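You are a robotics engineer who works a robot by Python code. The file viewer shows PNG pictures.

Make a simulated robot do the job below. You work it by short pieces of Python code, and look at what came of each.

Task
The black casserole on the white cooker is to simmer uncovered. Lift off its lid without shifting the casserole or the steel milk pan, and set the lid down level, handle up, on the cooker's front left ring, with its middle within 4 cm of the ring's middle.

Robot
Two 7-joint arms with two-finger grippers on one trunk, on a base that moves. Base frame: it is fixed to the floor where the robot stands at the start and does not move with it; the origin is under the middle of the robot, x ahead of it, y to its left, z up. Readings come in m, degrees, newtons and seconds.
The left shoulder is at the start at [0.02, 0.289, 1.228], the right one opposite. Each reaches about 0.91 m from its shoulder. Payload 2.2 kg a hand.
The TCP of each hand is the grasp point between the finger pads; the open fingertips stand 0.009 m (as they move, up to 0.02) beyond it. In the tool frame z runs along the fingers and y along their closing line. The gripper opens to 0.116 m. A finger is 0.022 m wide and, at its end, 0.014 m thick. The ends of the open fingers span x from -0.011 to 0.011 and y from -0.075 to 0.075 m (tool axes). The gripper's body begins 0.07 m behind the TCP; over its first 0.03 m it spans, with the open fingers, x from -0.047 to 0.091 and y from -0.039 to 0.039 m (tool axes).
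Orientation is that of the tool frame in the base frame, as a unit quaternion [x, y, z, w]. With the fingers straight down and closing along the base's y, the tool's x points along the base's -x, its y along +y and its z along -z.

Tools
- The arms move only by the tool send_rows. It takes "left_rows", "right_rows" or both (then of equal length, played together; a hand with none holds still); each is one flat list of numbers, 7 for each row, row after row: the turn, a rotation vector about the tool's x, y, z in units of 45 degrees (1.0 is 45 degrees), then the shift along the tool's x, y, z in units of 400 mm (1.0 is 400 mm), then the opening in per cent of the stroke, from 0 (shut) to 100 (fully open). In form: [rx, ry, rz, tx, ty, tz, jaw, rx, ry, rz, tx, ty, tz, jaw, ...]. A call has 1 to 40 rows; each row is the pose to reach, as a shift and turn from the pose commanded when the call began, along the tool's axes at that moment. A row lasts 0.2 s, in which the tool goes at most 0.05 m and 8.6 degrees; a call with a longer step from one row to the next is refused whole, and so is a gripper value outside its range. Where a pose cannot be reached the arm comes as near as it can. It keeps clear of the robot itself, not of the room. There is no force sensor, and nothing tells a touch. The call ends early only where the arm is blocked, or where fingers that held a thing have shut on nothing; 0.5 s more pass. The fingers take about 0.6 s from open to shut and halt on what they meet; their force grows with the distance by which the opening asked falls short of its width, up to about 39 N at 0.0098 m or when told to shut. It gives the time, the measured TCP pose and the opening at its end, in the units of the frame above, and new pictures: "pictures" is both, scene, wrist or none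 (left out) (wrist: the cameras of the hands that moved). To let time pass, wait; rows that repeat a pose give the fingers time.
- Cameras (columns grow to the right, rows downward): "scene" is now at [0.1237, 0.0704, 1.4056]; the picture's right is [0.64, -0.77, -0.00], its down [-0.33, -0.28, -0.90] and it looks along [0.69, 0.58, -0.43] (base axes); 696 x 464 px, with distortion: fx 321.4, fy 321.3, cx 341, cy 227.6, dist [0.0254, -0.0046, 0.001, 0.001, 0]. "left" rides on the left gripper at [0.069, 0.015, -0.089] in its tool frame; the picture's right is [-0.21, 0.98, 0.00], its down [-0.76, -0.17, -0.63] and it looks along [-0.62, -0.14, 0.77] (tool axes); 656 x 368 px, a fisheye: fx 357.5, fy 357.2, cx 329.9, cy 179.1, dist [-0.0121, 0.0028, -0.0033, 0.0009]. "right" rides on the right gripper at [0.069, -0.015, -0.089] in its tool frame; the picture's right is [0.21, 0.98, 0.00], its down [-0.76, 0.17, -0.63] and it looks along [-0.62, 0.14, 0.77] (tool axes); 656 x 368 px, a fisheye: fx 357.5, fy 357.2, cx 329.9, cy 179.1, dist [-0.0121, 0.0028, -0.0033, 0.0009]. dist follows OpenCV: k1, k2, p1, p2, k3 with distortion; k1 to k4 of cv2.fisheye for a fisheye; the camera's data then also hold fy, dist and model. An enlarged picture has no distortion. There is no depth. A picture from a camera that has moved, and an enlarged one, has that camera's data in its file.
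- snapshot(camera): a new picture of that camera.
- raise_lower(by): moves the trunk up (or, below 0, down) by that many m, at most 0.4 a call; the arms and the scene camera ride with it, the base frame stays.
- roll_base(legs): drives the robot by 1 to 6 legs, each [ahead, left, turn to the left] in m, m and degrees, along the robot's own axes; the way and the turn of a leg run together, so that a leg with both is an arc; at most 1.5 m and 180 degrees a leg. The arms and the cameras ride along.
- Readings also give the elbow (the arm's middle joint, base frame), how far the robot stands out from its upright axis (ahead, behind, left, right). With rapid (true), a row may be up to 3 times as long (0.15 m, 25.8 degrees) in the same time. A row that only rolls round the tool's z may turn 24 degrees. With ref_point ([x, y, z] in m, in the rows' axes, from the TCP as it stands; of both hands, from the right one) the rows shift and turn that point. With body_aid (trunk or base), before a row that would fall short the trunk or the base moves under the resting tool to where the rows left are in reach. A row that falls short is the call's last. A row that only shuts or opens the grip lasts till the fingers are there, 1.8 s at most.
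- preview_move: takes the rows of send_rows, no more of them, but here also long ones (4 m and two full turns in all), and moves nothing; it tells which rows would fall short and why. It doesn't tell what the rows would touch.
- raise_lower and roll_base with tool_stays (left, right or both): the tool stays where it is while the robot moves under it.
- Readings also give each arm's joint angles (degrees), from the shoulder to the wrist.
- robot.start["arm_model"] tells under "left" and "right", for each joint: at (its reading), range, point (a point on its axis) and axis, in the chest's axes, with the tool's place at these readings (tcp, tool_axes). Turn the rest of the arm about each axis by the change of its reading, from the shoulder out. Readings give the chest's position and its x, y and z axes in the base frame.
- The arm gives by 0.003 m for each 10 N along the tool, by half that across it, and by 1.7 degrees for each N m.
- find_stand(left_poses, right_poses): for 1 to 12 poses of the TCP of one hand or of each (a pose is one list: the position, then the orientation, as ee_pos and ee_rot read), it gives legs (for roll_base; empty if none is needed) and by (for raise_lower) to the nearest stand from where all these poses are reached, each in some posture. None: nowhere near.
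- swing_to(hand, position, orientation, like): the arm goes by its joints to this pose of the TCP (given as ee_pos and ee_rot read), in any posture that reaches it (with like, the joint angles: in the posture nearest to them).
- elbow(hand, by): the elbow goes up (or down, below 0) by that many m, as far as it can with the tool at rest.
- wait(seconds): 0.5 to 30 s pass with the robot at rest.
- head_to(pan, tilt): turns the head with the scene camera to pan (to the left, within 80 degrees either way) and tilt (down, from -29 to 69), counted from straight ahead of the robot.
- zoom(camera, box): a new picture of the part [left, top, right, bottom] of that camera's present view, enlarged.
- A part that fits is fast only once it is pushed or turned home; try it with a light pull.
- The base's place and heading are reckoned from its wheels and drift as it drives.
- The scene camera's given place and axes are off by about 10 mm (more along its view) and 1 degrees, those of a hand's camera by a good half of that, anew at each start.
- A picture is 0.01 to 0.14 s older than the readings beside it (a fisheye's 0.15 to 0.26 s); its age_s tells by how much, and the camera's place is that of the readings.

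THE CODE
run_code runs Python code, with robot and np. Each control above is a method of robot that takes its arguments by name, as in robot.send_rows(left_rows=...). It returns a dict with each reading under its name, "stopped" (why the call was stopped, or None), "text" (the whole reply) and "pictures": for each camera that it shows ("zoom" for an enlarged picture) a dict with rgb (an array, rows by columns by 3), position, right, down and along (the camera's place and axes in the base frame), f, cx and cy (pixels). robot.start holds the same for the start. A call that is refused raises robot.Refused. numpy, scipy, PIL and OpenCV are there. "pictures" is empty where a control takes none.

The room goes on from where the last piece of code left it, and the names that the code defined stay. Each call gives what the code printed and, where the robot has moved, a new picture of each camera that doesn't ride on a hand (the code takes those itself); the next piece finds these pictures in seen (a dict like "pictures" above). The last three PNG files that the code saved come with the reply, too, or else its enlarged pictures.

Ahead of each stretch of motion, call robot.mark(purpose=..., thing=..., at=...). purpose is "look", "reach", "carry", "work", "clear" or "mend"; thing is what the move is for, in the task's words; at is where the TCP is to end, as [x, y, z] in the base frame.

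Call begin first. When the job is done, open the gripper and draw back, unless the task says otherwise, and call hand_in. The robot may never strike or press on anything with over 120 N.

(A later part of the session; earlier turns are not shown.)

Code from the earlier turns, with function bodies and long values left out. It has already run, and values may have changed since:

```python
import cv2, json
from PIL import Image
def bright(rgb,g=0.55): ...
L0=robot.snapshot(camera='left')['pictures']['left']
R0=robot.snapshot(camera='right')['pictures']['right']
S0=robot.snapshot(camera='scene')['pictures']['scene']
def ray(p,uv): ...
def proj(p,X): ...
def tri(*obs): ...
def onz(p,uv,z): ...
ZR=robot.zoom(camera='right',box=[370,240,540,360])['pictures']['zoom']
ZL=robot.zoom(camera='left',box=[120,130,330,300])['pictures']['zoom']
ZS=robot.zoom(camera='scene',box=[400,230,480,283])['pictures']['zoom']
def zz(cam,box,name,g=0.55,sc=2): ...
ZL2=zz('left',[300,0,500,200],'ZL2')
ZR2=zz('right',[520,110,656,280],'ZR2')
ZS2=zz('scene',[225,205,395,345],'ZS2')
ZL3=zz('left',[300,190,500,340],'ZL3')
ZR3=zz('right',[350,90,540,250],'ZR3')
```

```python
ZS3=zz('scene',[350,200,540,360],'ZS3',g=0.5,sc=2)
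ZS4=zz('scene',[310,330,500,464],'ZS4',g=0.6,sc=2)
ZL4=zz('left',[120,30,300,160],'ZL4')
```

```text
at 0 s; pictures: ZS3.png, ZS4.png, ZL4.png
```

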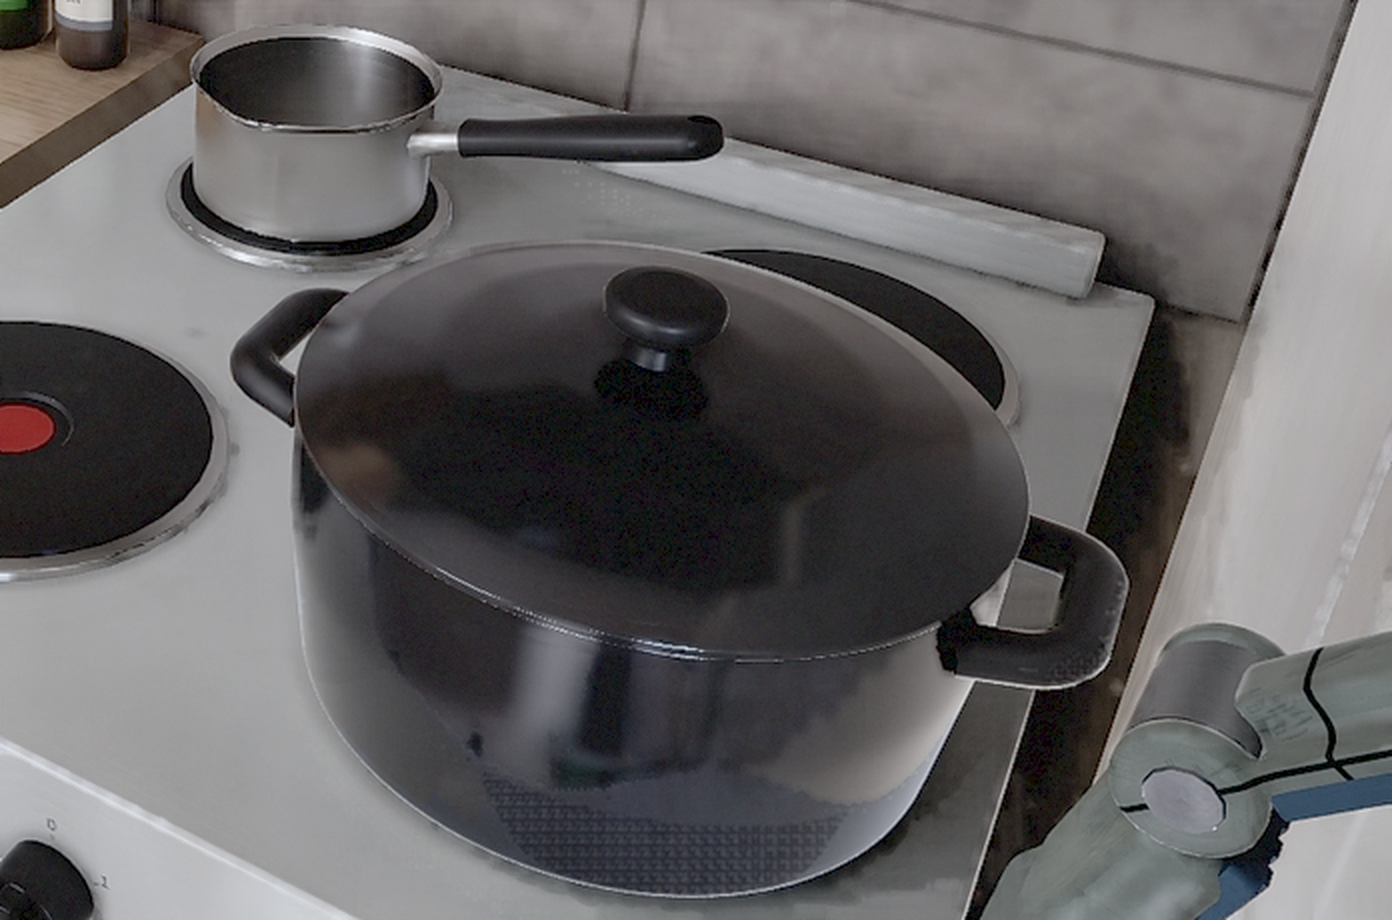

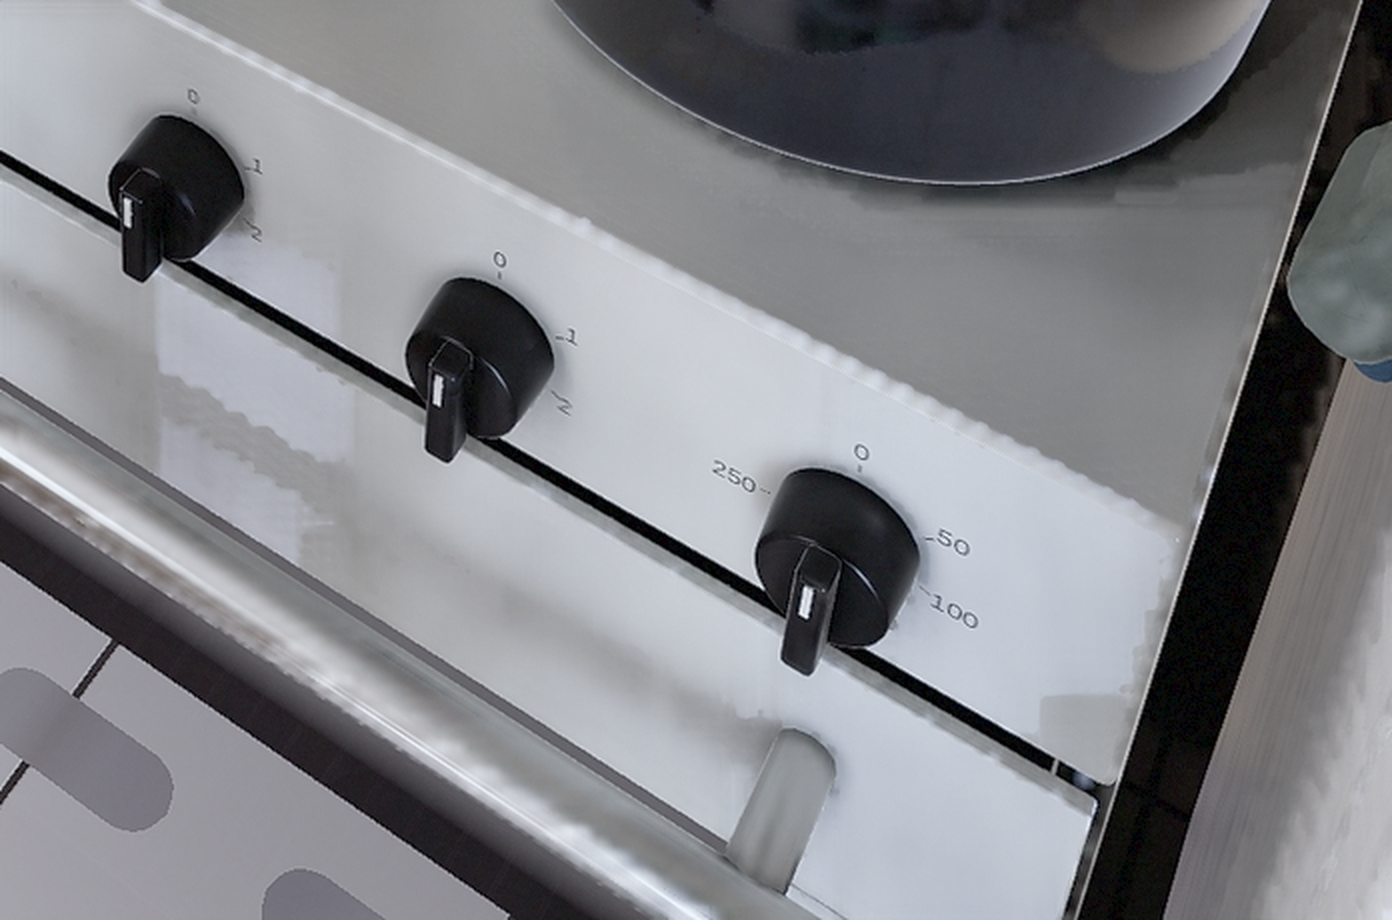

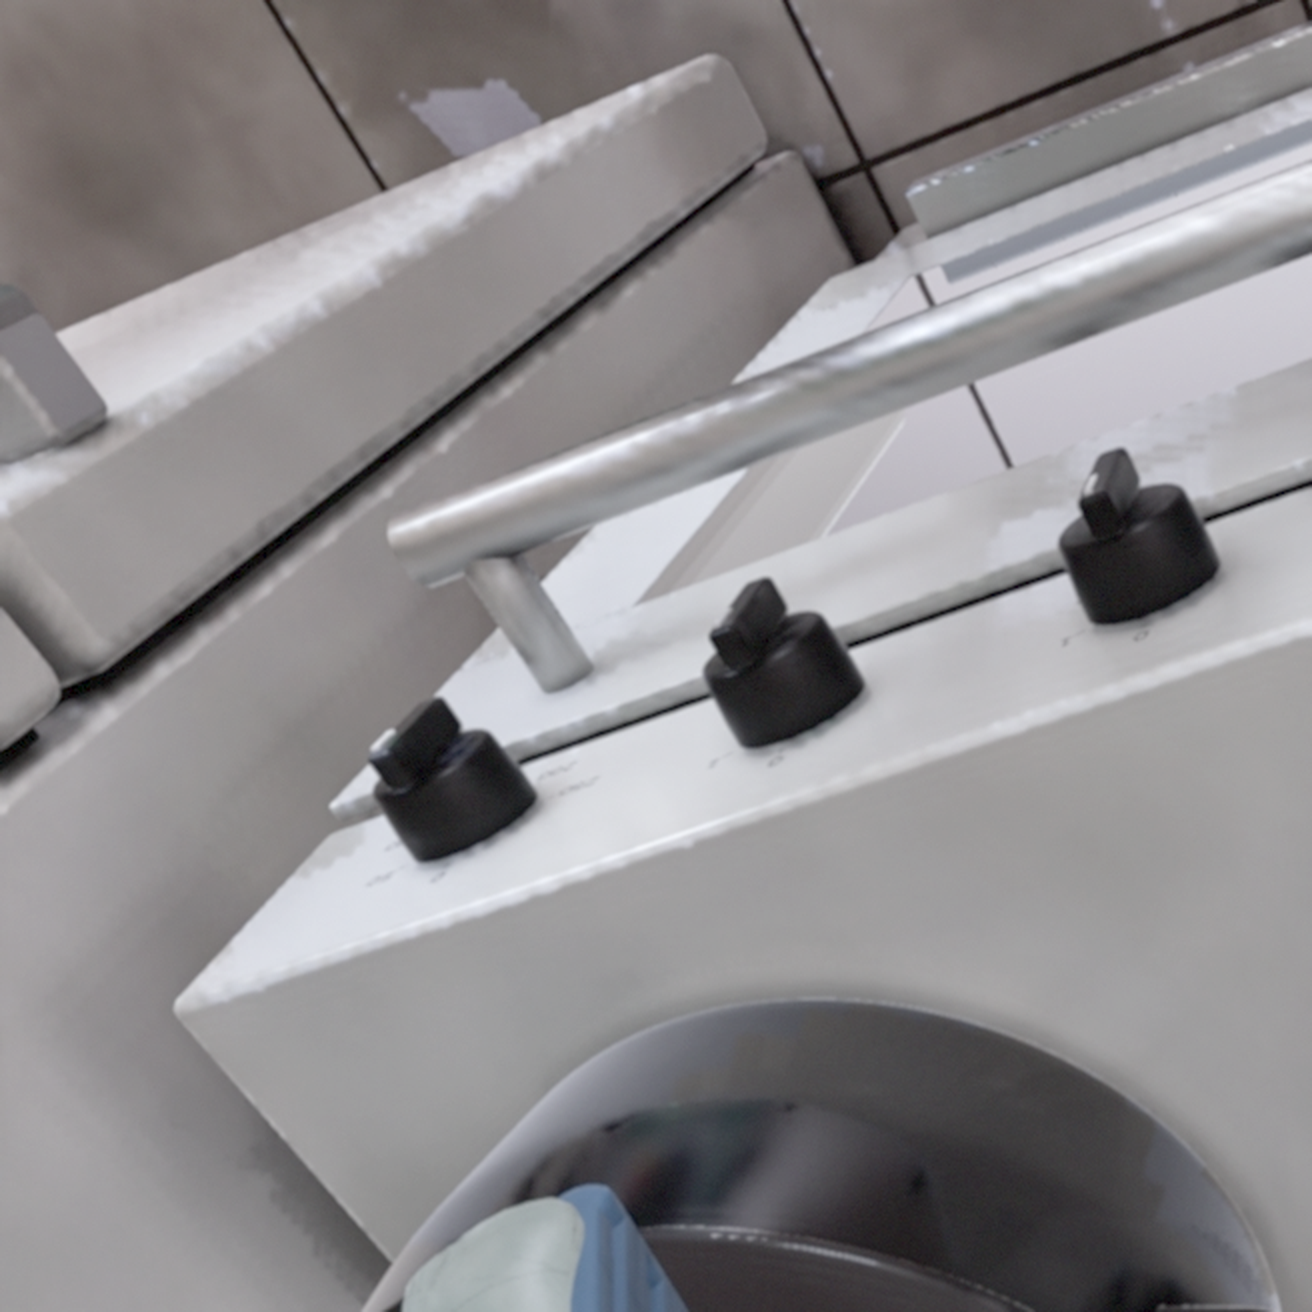

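```python
from scipy.optimize import least_squares
from scipy.spatial.transform import Rotation as Rot
def h(x,y): return ((x+.5)/2-.5,(y+.5)/2-.5)
P=dict(S0=S0,L0=L0,R0=R0,ZS=ZS,ZL=ZL,ZR=ZR,ZS2=ZS2,ZL2=ZL2,ZR2=ZR2,ZS3=ZS3,ZL3=ZL3,ZR3=ZR3,ZS4=ZS4,ZL4=ZL4)
camof={n:('S' if 'S' in n else 'L' if 'L' in n else 'R') for n in P}
pts=dict(
 z1=[('ZS2',376,661),('ZL2',649,339),('ZR2',708,534)],
 z2=[('ZS2',592,775),('ZL2',235,480),('ZR2',406,504)],
 z3=[('ZS4',193,96),('ZL4',1142,635)],
 z4=[('ZS4',500,260),('ZL4',775,760),('ZR3',831,600)],
 z5=[('ZS4',861,452),('ZL4',438,877),('ZR3',422,561)],
 w1=[('ZS2',312,750),('ZL2',607,178),('ZR2',737,414)],
 w2=[('ZS2',529,875),('ZL2',190,326),('ZR2',437,385)],
 w3=[('ZS4',127,213),('ZR3',1266,491),('ZL4',1090,484)],
 w4=[('ZS4',438,390),('ZR3',861,448)],
 w5=[('ZS4',806,601),('ZR3',444,405)],
 ct=[('ZS2',171,532),('ZL2',1099,167),('ZR2',1078,581)],
 cb=[('ZS2',183,615),('ZL2',1038,127),('ZR2',964,501)],
 red=[('ZS2',797,456),('ZL2',495,1014)],
 fl=[('ZS2',266,547),('ZL2',933,295),('ZR2',932,606)],
 sm=[('ZS2',1004,346),('ZL3',526,232)],
 br=[('ZS3',1153,297),('ZL',985,1201)],
 tile=[('S0',873,385),('ZL3',507,1130),('ZR',485,1215)],
 mh=[('ZS3',462,138),('ZL3',454,728),('ZR',700,870)],
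)
circ=dict(
 rim=[('ZS3',q) for q in [(295,410),(345,295),(420,260),(500,243),(560,240),(640,245),(720,258),(800,282),(880,320),(960,375),(1010,440),(1029,500),(1010,565),(945,622),(850,650),(750,659),(650,648),(550,620),(450,578),(370,525),(320,470)]]+
     [('ZL',q) for q in [(217,655),(240,570),(300,500),(600,415),(700,428),(800,452),(900,492),(1000,560),(1100,675),(1127,780),(1110,865),(1050,945),(920,1005),(780,1024),(230,735)]]+
     [('ZR',q) for q in [(88,395),(200,322),(330,270),(480,237),(600,227),(750,236),(85,735),(220,790),(400,803),(690,765),(800,722),(900,668)]],
 ring=[('ZS2',q) for q in [(569,467),(620,385),(700,347),(800,334),(900,344),(985,390),(1026,462),(1000,525),(900,587),(790,601),(680,583),(600,530)]]+
      [('ZL2',q) for q in [(178,1000),(205,895),(280,805),(400,737),(530,716),(680,750),(790,850),(822,965),(785,1095),(670,1205),(490,1256),(330,1228),(215,1125)]]+
      [('ZR2',q) for q in [(280,736),(380,724),(480,744),(541,815),(510,895),(460,943)]],
)
def corr(p,c):
    q=dict(p);M=np.stack([p['right'],p['down'],p['along']],1)
    M2=M@Rot.from_rotvec(c[:3]).as_matrix()
    q['right'],q['down'],q['along']=M2.T
    q['position']=p['position']+M@c[3:]
    return q
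names=list(pts)
def solve(extra=None,xe=()):
    names=list(pts);cn=list(circ)
    X0=[tri(*[(P[n],h(x,y)) for n,x,y in pts[k]])[0] for k in names]
    x0=np.r_[np.zeros(18),np.ravel(X0),np.ravel([cinit[k] for k in cn])]
    def unpack(x):
        C=dict(S=x[:6],L=x[6:12],R=x[12:18]);X=dict(zip(names,x[18:18+3*len(names)].reshape(-1,3)));K=dict(zip(cn,x[18+3*len(names):].reshape(-1,4)))
        return C,X,K
    def res(x):
        C,X,K=unpack(x);Q={n:corr(P[n],C[camof[n]]) for n in P};r=[]
        for k in names:
            for n,u,v in pts[k]:
                o,d=ray(Q[n],h(u,v));r+=list(np.cross(X[k]-o,d)/(0.002 if k in('fl','br','mh','tile') else 0.0007))
        for k in cn:
            for n,q in circ[k]:
                w=onz(Q[n],h(*q),K[k][2]);r.append((np.linalg.norm(w[:2]-K[k][:2])-K[k][3])/0.0015)
        for c,(sa,sp) in dict(S=(0.7,0.007),L=(0.4,0.004),R=(0.4,0.004)).items():
            r+=list(C[c][:3]/np.radians(sa))+list(C[c][3:]/sp)
        for g in (['z1','z2','z3','z4','z5'],['w1','w2','w3','w4','w5'],['fl','sm','br']):
            zs=np.array([X[k][2] for k in g]);r+=list((zs-zs.mean())/(0.0005 if len(g)==5 else 0.001))
        r+=list((X['ct']-X['cb'])[:2]/0.0005)
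        return np.array(r)
    s=least_squares(res,x0,loss='soft_l1',x_scale=0.01)
    cov=np.linalg.inv(s.jac.T@s.jac)
    return unpack(s.x),unpack(np.sqrt(np.diag(cov))),s
cinit=dict(rim=[.67,.27,1.03,.13],ring=[.64,.55,.92,.09])
(C,X,K),(sC,sX,sK),s=solve()
print(s.cost,len(s.fun),np.abs(s.fun).max())
for c in C: print(c,np.degrees(C[c][:3]),C[c][3:])
for k in X: print(k,X[k],sX[k])
for k in K: print(k,K[k],sK[k])
Q={n:corr(P[n],C[camof[n]]) for n in P}
print('knob mid',tri((Q['ZS'],h(680,402)),(Q['ZR'],h(550,740))))
print('knob top',tri((Q['ZS'],h(685,355)),(Q['ZR'],h(554,762))))
print('knob base',tri((Q['ZS'],h(652,540)),(Q['ZR'],h(525,664))))
```

```text
21.77817937545463 256 2.20523776007618
S [-1.5437  0.1543 -0.6185] [-0.0028 -0.0036  0.0062]
L [ 0.5921 -0.7101  0.2386] [-0.0016 -0.0012 -0.0087]
R [ 0.3377 -0.0661 -0.2104] [-0.0017  0.0003  0.0058]
z1 [0.4763 0.6109 0.8805] [0.0055 0.006  0.0074]
z2 [0.4873 0.5069 0.8806] [0.0053 0.005  0.0074]
z3 [0.4985 0.4027 0.8805] [0.0053 0.0042 0.0074]
z4 [0.5093 0.2981 0.8806] [0.0053 0.0037 0.0074]
z5 [0.5205 0.194  0.8807] [0.0054 0.0036 0.0074]
w1 [0.4427 0.6068 0.8629] [0.0053 0.0059 0.0075]
w2 [0.4535 0.5029 0.863 ] [0.0052 0.0049 0.0075]
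w3 [0.4648 0.3987 0.8632] [0.0051 0.0041 0.0075]
w4 [0.4759 0.2946 0.8631] [0.0051 0.0036 0.0075]
w5 [0.487  0.1901 0.863 ] [0.0052 0.0035 0.0075]
ct [0.4549 0.7051 0.9045] [0.0056 0.0071 0.0074]
cb [0.4546 0.7052 0.8645] [0.0056 0.0071 0.0078]
red [0.6393 0.549  0.9125] [0.0065 0.0057 0.0073]
fl [0.4731 0.6694 0.9056] [0.0057 0.007  0.0076]
sm [0.7659 0.5412 0.9062] [0.0079 0.006  0.0075]
br [1.1222 0.1828 0.9055] [0.0127 0.006  0.0076]
tile [1.1121 0.4766 1.024 ] [0.0124 0.0068 0.0071]
mh [0.9273 0.4884 0.9715] [0.01   0.0063 0.0073]
rim [0.6702 0.2731 1.0298 0.1243] [0.0064 0.0039 0.0061 0.0016]
ring [0.6401 0.5493 0.9125 0.0904] [0.0065 0.0057 0.0073 0.0012]
knob mid (array([0.6686, 0.2722, 1.0749]), [1.8827244577457714e-05, 1.882724457763392e-05])
knob top (array([0.6729, 0.2742, 1.078 ]), [0.0003693613645114411, 0.0003693613645115517])
knob base (array([0.671 , 0.2734, 1.055 ]), [0.000393305554565921, 0.0003933055545659192])
at 0 s; pictures: none, as the robot has not moved
```

```python
# side handle
for z in (1.0,1.008,1.016):
    o=[onz(Q['ZL'],h(*q),z) for q in [(1150,503),(1180,540),(1235,650),(1215,693)]]
    o2=[onz(Q['ZS2'],h(*q),z) for q in [(1046,380),(1060,350),(1120,300)]]
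    print(z,[ (w[:2].round(3),round(np.linalg.norm(w[:2]-K['ring'][:2]),3)) for w in o+o2])
print('handle root',tri((Q['ZL'],h(1012,503)),(Q['ZS2'],h(1118,425))))
print('pan', onz(Q['ZL3'],h(700,420),0.915))
cmd_p=np.array(robot.start['left_ee_pos']);cmd_R=Rot.from_quat(robot.start['left_ee_rot'])
Rdown=Rot.from_quat([0,1,0,0])
def rows_for(poses):
    out=[]
    for p,R,j in poses:
        out+=list(np.degrees((cmd_R.inv()*R).as_rotvec())/45)+list(cmd_R.inv().apply(np.array(p)-cmd_p)/0.4)+[float(j)]
    return [float(v) for v in out]
way=[(0.671,0.273,1.15),(0.671,0.273,1.078),(0.671,0.273,1.13),(0.636,0.58,1.13),(0.636,0.58,1.02),(0.64,0.549,0.98),(0.64,0.549,0.953)]
r=robot.preview_move(left_rows=rows_for([(w,Rdown,70) for w in way]));print(r['text'])
```

```text
1.0 [(array([0.63 , 0.417]), np.float64(0.132)), (array([0.644, 0.422]), np.float64(0.128)), (array([0.688, 0.426]), np.float64(0.133)), (array([0.704, 0.415]), np.float64(0.149)), (array([0.638, 0.43 ]), np.float64(0.119)), (array([0.657, 0.438]), np.float64(0.113)), (array([0.699, 0.441]), np.float64(0.124))]
1.008 [(array([0.623, 0.42 ]), np.float64(0.131)), (array([0.637, 0.424]), np.float64(0.125)), (array([0.681, 0.428]), np.float64(0.128)), (array([0.696, 0.418]), np.float64(0.143)), (array([0.628, 0.423]), np.float64(0.127)), (array([0.647, 0.431]), np.float64(0.119)), (array([0.688, 0.434]), np.float64(0.125))]
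1.016 [(array([0.616, 0.422]), np.float64(0.129)), (array([0.63 , 0.426]), np.float64(0.123)), (array([0.673, 0.43 ]), np.float64(0.124)), (array([0.688, 0.42 ]), np.float64(0.137)), (array([0.618, 0.416]), np.float64(0.135)), (array([0.636, 0.424]), np.float64(0.126)), (array([0.677, 0.427]), np.float64(0.128))]
handle root (array([0.6138, 0.3853, 1.0124]), [0.001801156222384889, 0.0018011562223845966])
pan [0.856  0.5876 0.915 ]
every row is in reach
at 0 s; pictures: scene
```

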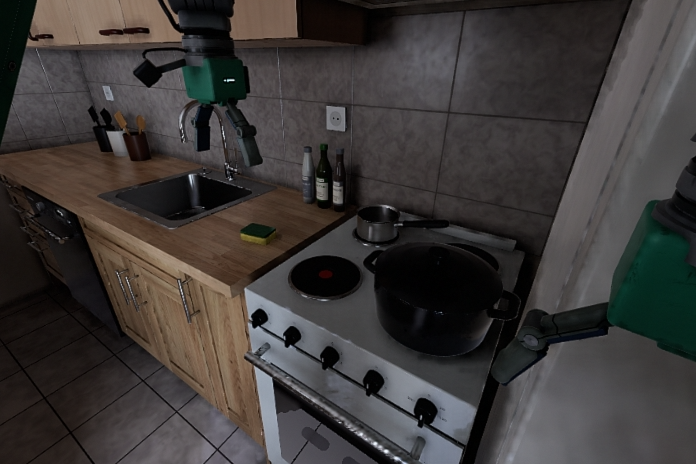

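```python
cmd_j=100.
def smooth(n):
    t=np.arange(1,n+1)/n
    return 0.5-0.5*np.cos(np.pi*t)
def send(poses,pictures='both'):
    global cmd_p,cmd_R,cmd_j
    r=robot.send_rows(left_rows=rows_for(poses),pictures=pictures)
    cmd_p,cmd_R,cmd_j=np.array(poses[-1][0],float),poses[-1][1],poses[-1][2]
    print('stopped',r['stopped'],'| cmd',cmd_p,'| pos',r['left_ee_pos'],r['left_ee_rot'],'w',r['left_grip_width'],'elbow',r['left_elbow'],r['left_joint angles'],'t',r['clock'],'chest',r['chest position'])
    return r
def line(p,n,j=None,R=Rdown):
    j=cmd_j if j is None else j
    dR=(cmd_R.inv()*R).as_rotvec()
    return [(cmd_p+(np.array(p)-cmd_p)*s,cmd_R*Rot.from_rotvec(dR*s),cmd_j+(j-cmd_j)*s) for s in smooth(n)]
def sv(p,name,g=0.55,sc=2):
    Image.fromarray(bright(p['rgb'],g)).resize((p['rgb'].shape[1]*sc,p['rgb'].shape[0]*sc),Image.LANCZOS).save(name+'.png')
robot.mark(purpose='reach',thing="the black casserole's lid",at=[0.671,0.273,1.078])
r1=send(line([0.668,0.275,1.135],14,j=65))
L1=r1['pictures']['left'];S1=r1['pictures']['scene']
sv(L1,'L1',0.5)
ZL5=zz('left',[260,90,440,270],'ZL5',g=0.45)
ZS5=zz('scene',[385,200,500,280],'ZS5',g=0.5)
```

```text
stopped None | cmd [0.668 0.275 1.135] | pos [0.6657, 0.2744, 1.1368] [-0.001, 1.0, -0.001, -0.001] w 0.0744 elbow [0.3348, 0.2159, 1.4029] [123.5, -13.6, -26.5, 53.7, 30.2, -76.2, -12.3] t 3.9 chest [0.0049, 0.0013, 1.2263]
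at 4 s; pictures: scene, L1.png, ZL5.png, ZS5.png
```

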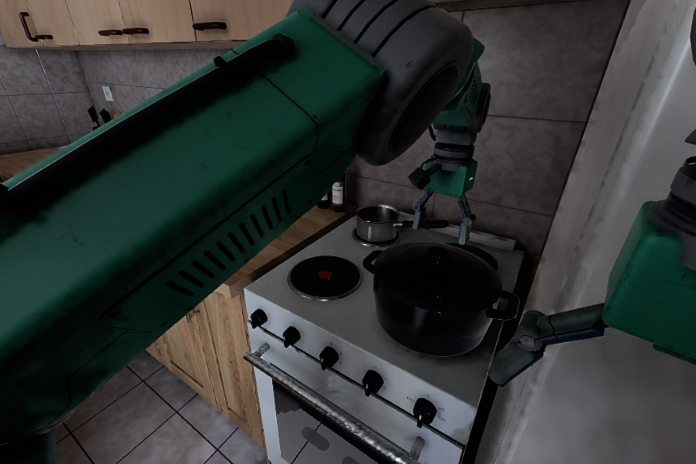

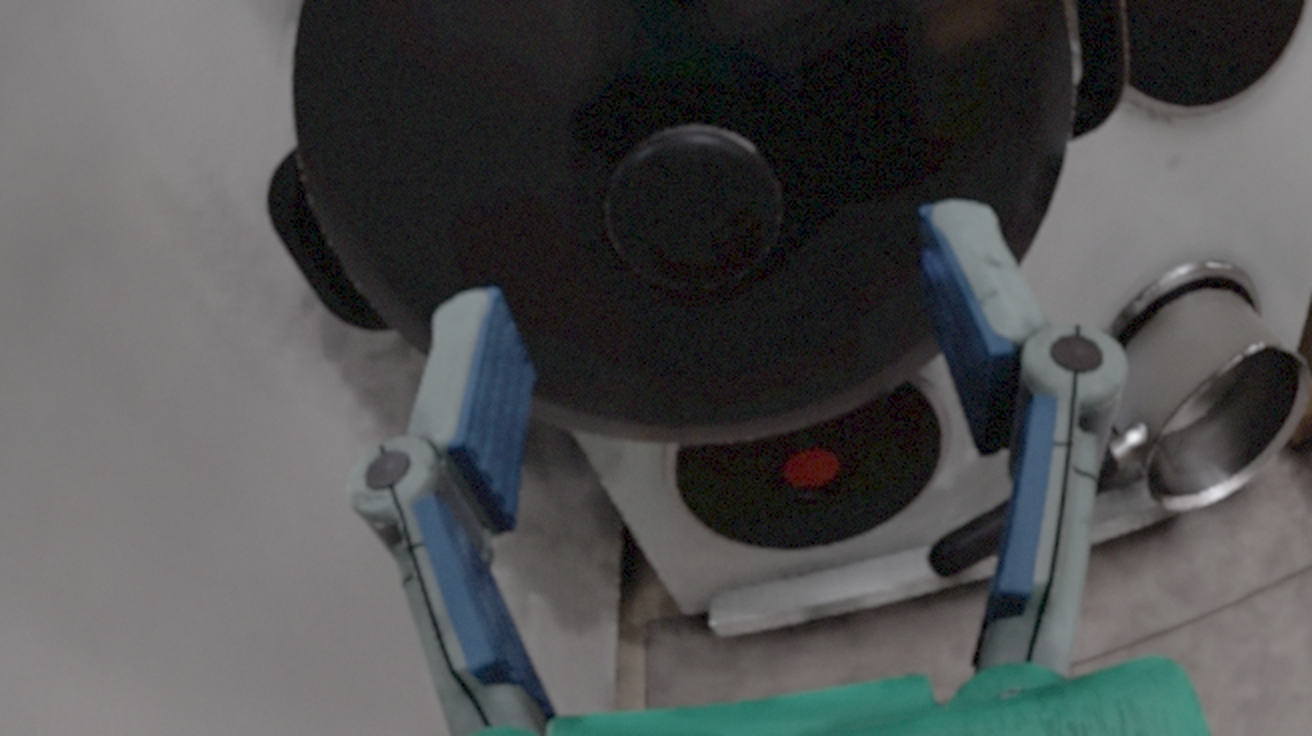

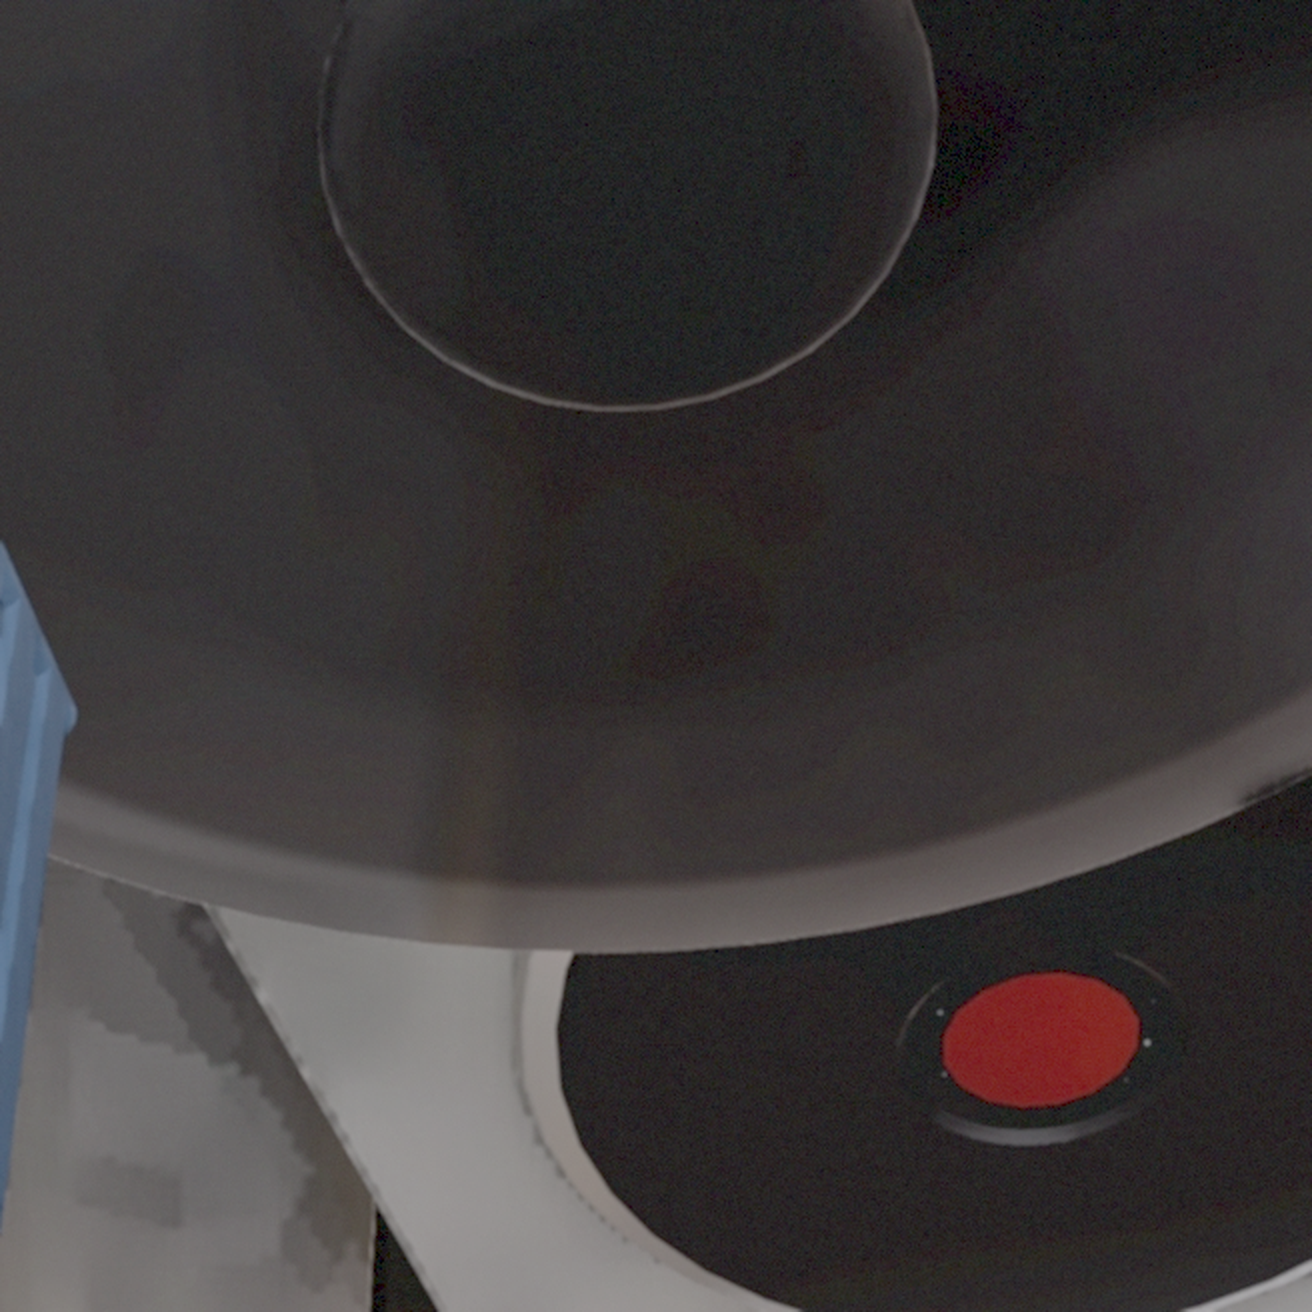

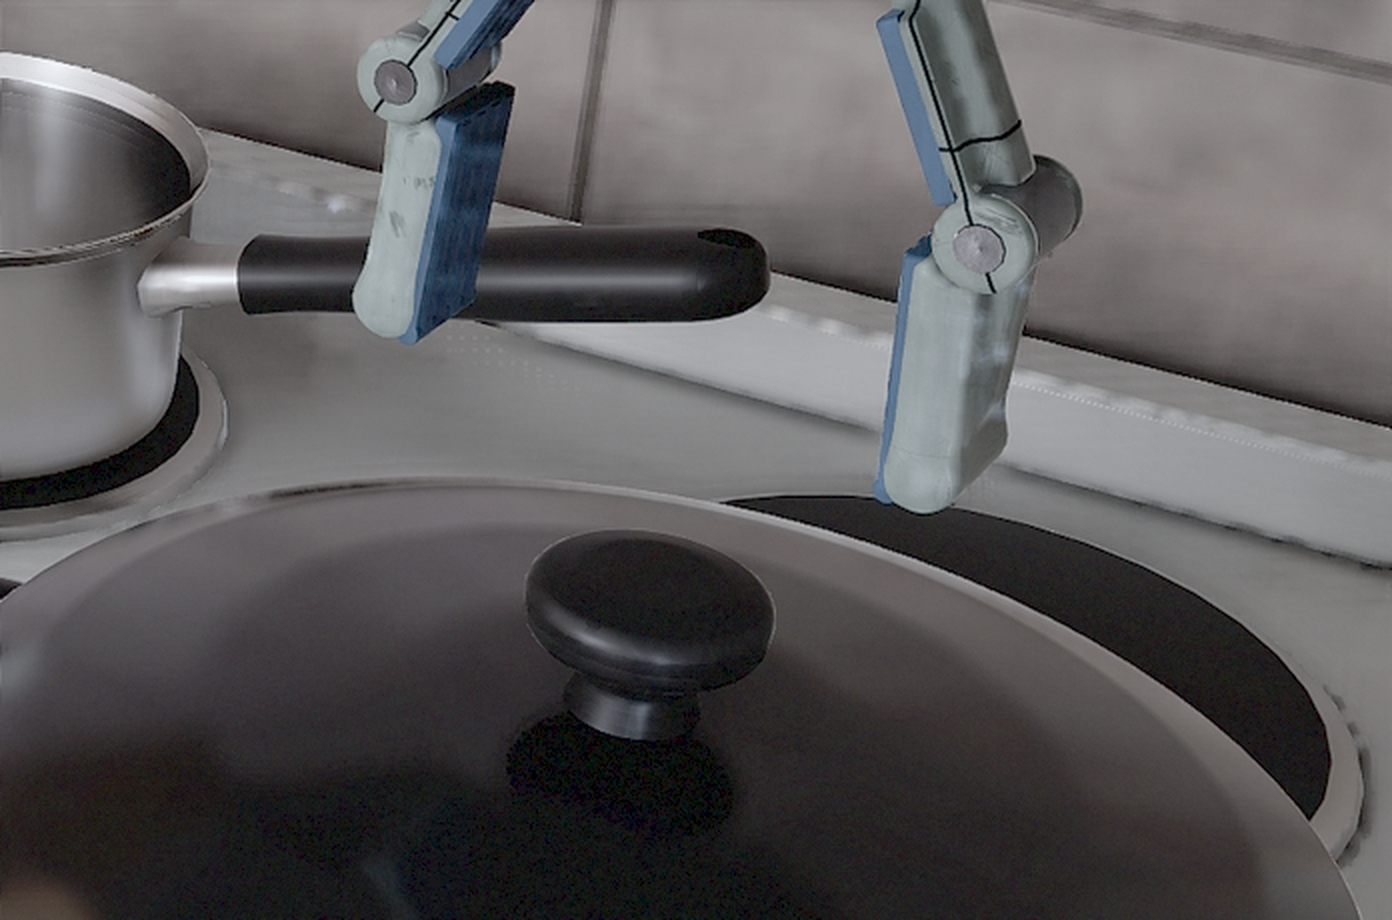

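```python
ZL6=zz('left',[280,40,415,175],'ZL6',g=0.45)
ZL7=zz('left',[490,0,656,170],'ZL7',g=0.5)
ZL8=zz('left',[310,200,480,340],'ZL8',g=0.5)
for p in (L1,ZL5,ZL6,S1,ZS5): print({k:v for k,v in p.items() if k!='rgb'})
```

```text
{'position': array([0.5974, 0.288 , 1.2257]), 'right': array([ 0.2114,  0.9774, -0.0011]), 'down': array([ 0.7593, -0.1635,  0.6299]), 'along': array([ 0.6155, -0.134 , -0.7767]), 'f': 357.5, 'cx': 329.9, 'cy': 179.1, 'fy': 357.2, 'dist': array([-0.0121,  0.0028, -0.0033,  0.0009]), 'model': 'fisheye', 'age_s': 0.207}
{'position': array([0.5974, 0.288 , 1.2257]), 'right': array([ 0.2114,  0.9774, -0.0011]), 'down': array([ 0.7593, -0.1635,  0.6299]), 'along': array([ 0.6155, -0.134 , -0.7767]), 'f': 1229.7, 'cx': 252.0, 'cy': 324.6, 'age_s': 0.207}
{'position': array([0.5974, 0.288 , 1.2257]), 'right': array([ 0.2114,  0.9774, -0.0011]), 'down': array([ 0.7593, -0.1635,  0.6299]), 'along': array([ 0.6155, -0.134 , -0.7767]), 'f': 1606.4, 'cx': 240.6, 'cy': 674.5, 'age_s': 0.207}
{'position': array([0.1252, 0.0688, 1.406 ]), 'right': array([ 0.6375, -0.7705, -0.0017]), 'down': array([-0.3335, -0.274 , -0.902 ]), 'along': array([ 0.6946,  0.5756, -0.4316]), 'f': 321.4, 'cx': 341.0, 'cy': 227.6, 'fy': 321.3, 'dist': array([ 0.0254, -0.0046,  0.001 ,  0.001 ,  0.    ]), 'model': 'radial', 'age_s': 0.04}
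{'position': array([0.1252, 0.0688, 1.406 ]), 'right': array([ 0.6375, -0.7705, -0.0017]), 'down': array([-0.3335, -0.274 , -0.902 ]), 'along': array([ 0.6946,  0.5756, -0.4316]), 'f': 1850.9, 'cx': -232.8, 'cy': 158.7, 'age_s': 0.04}
at 4 s; pictures: ZL6.png, ZL7.png, ZL8.png
```

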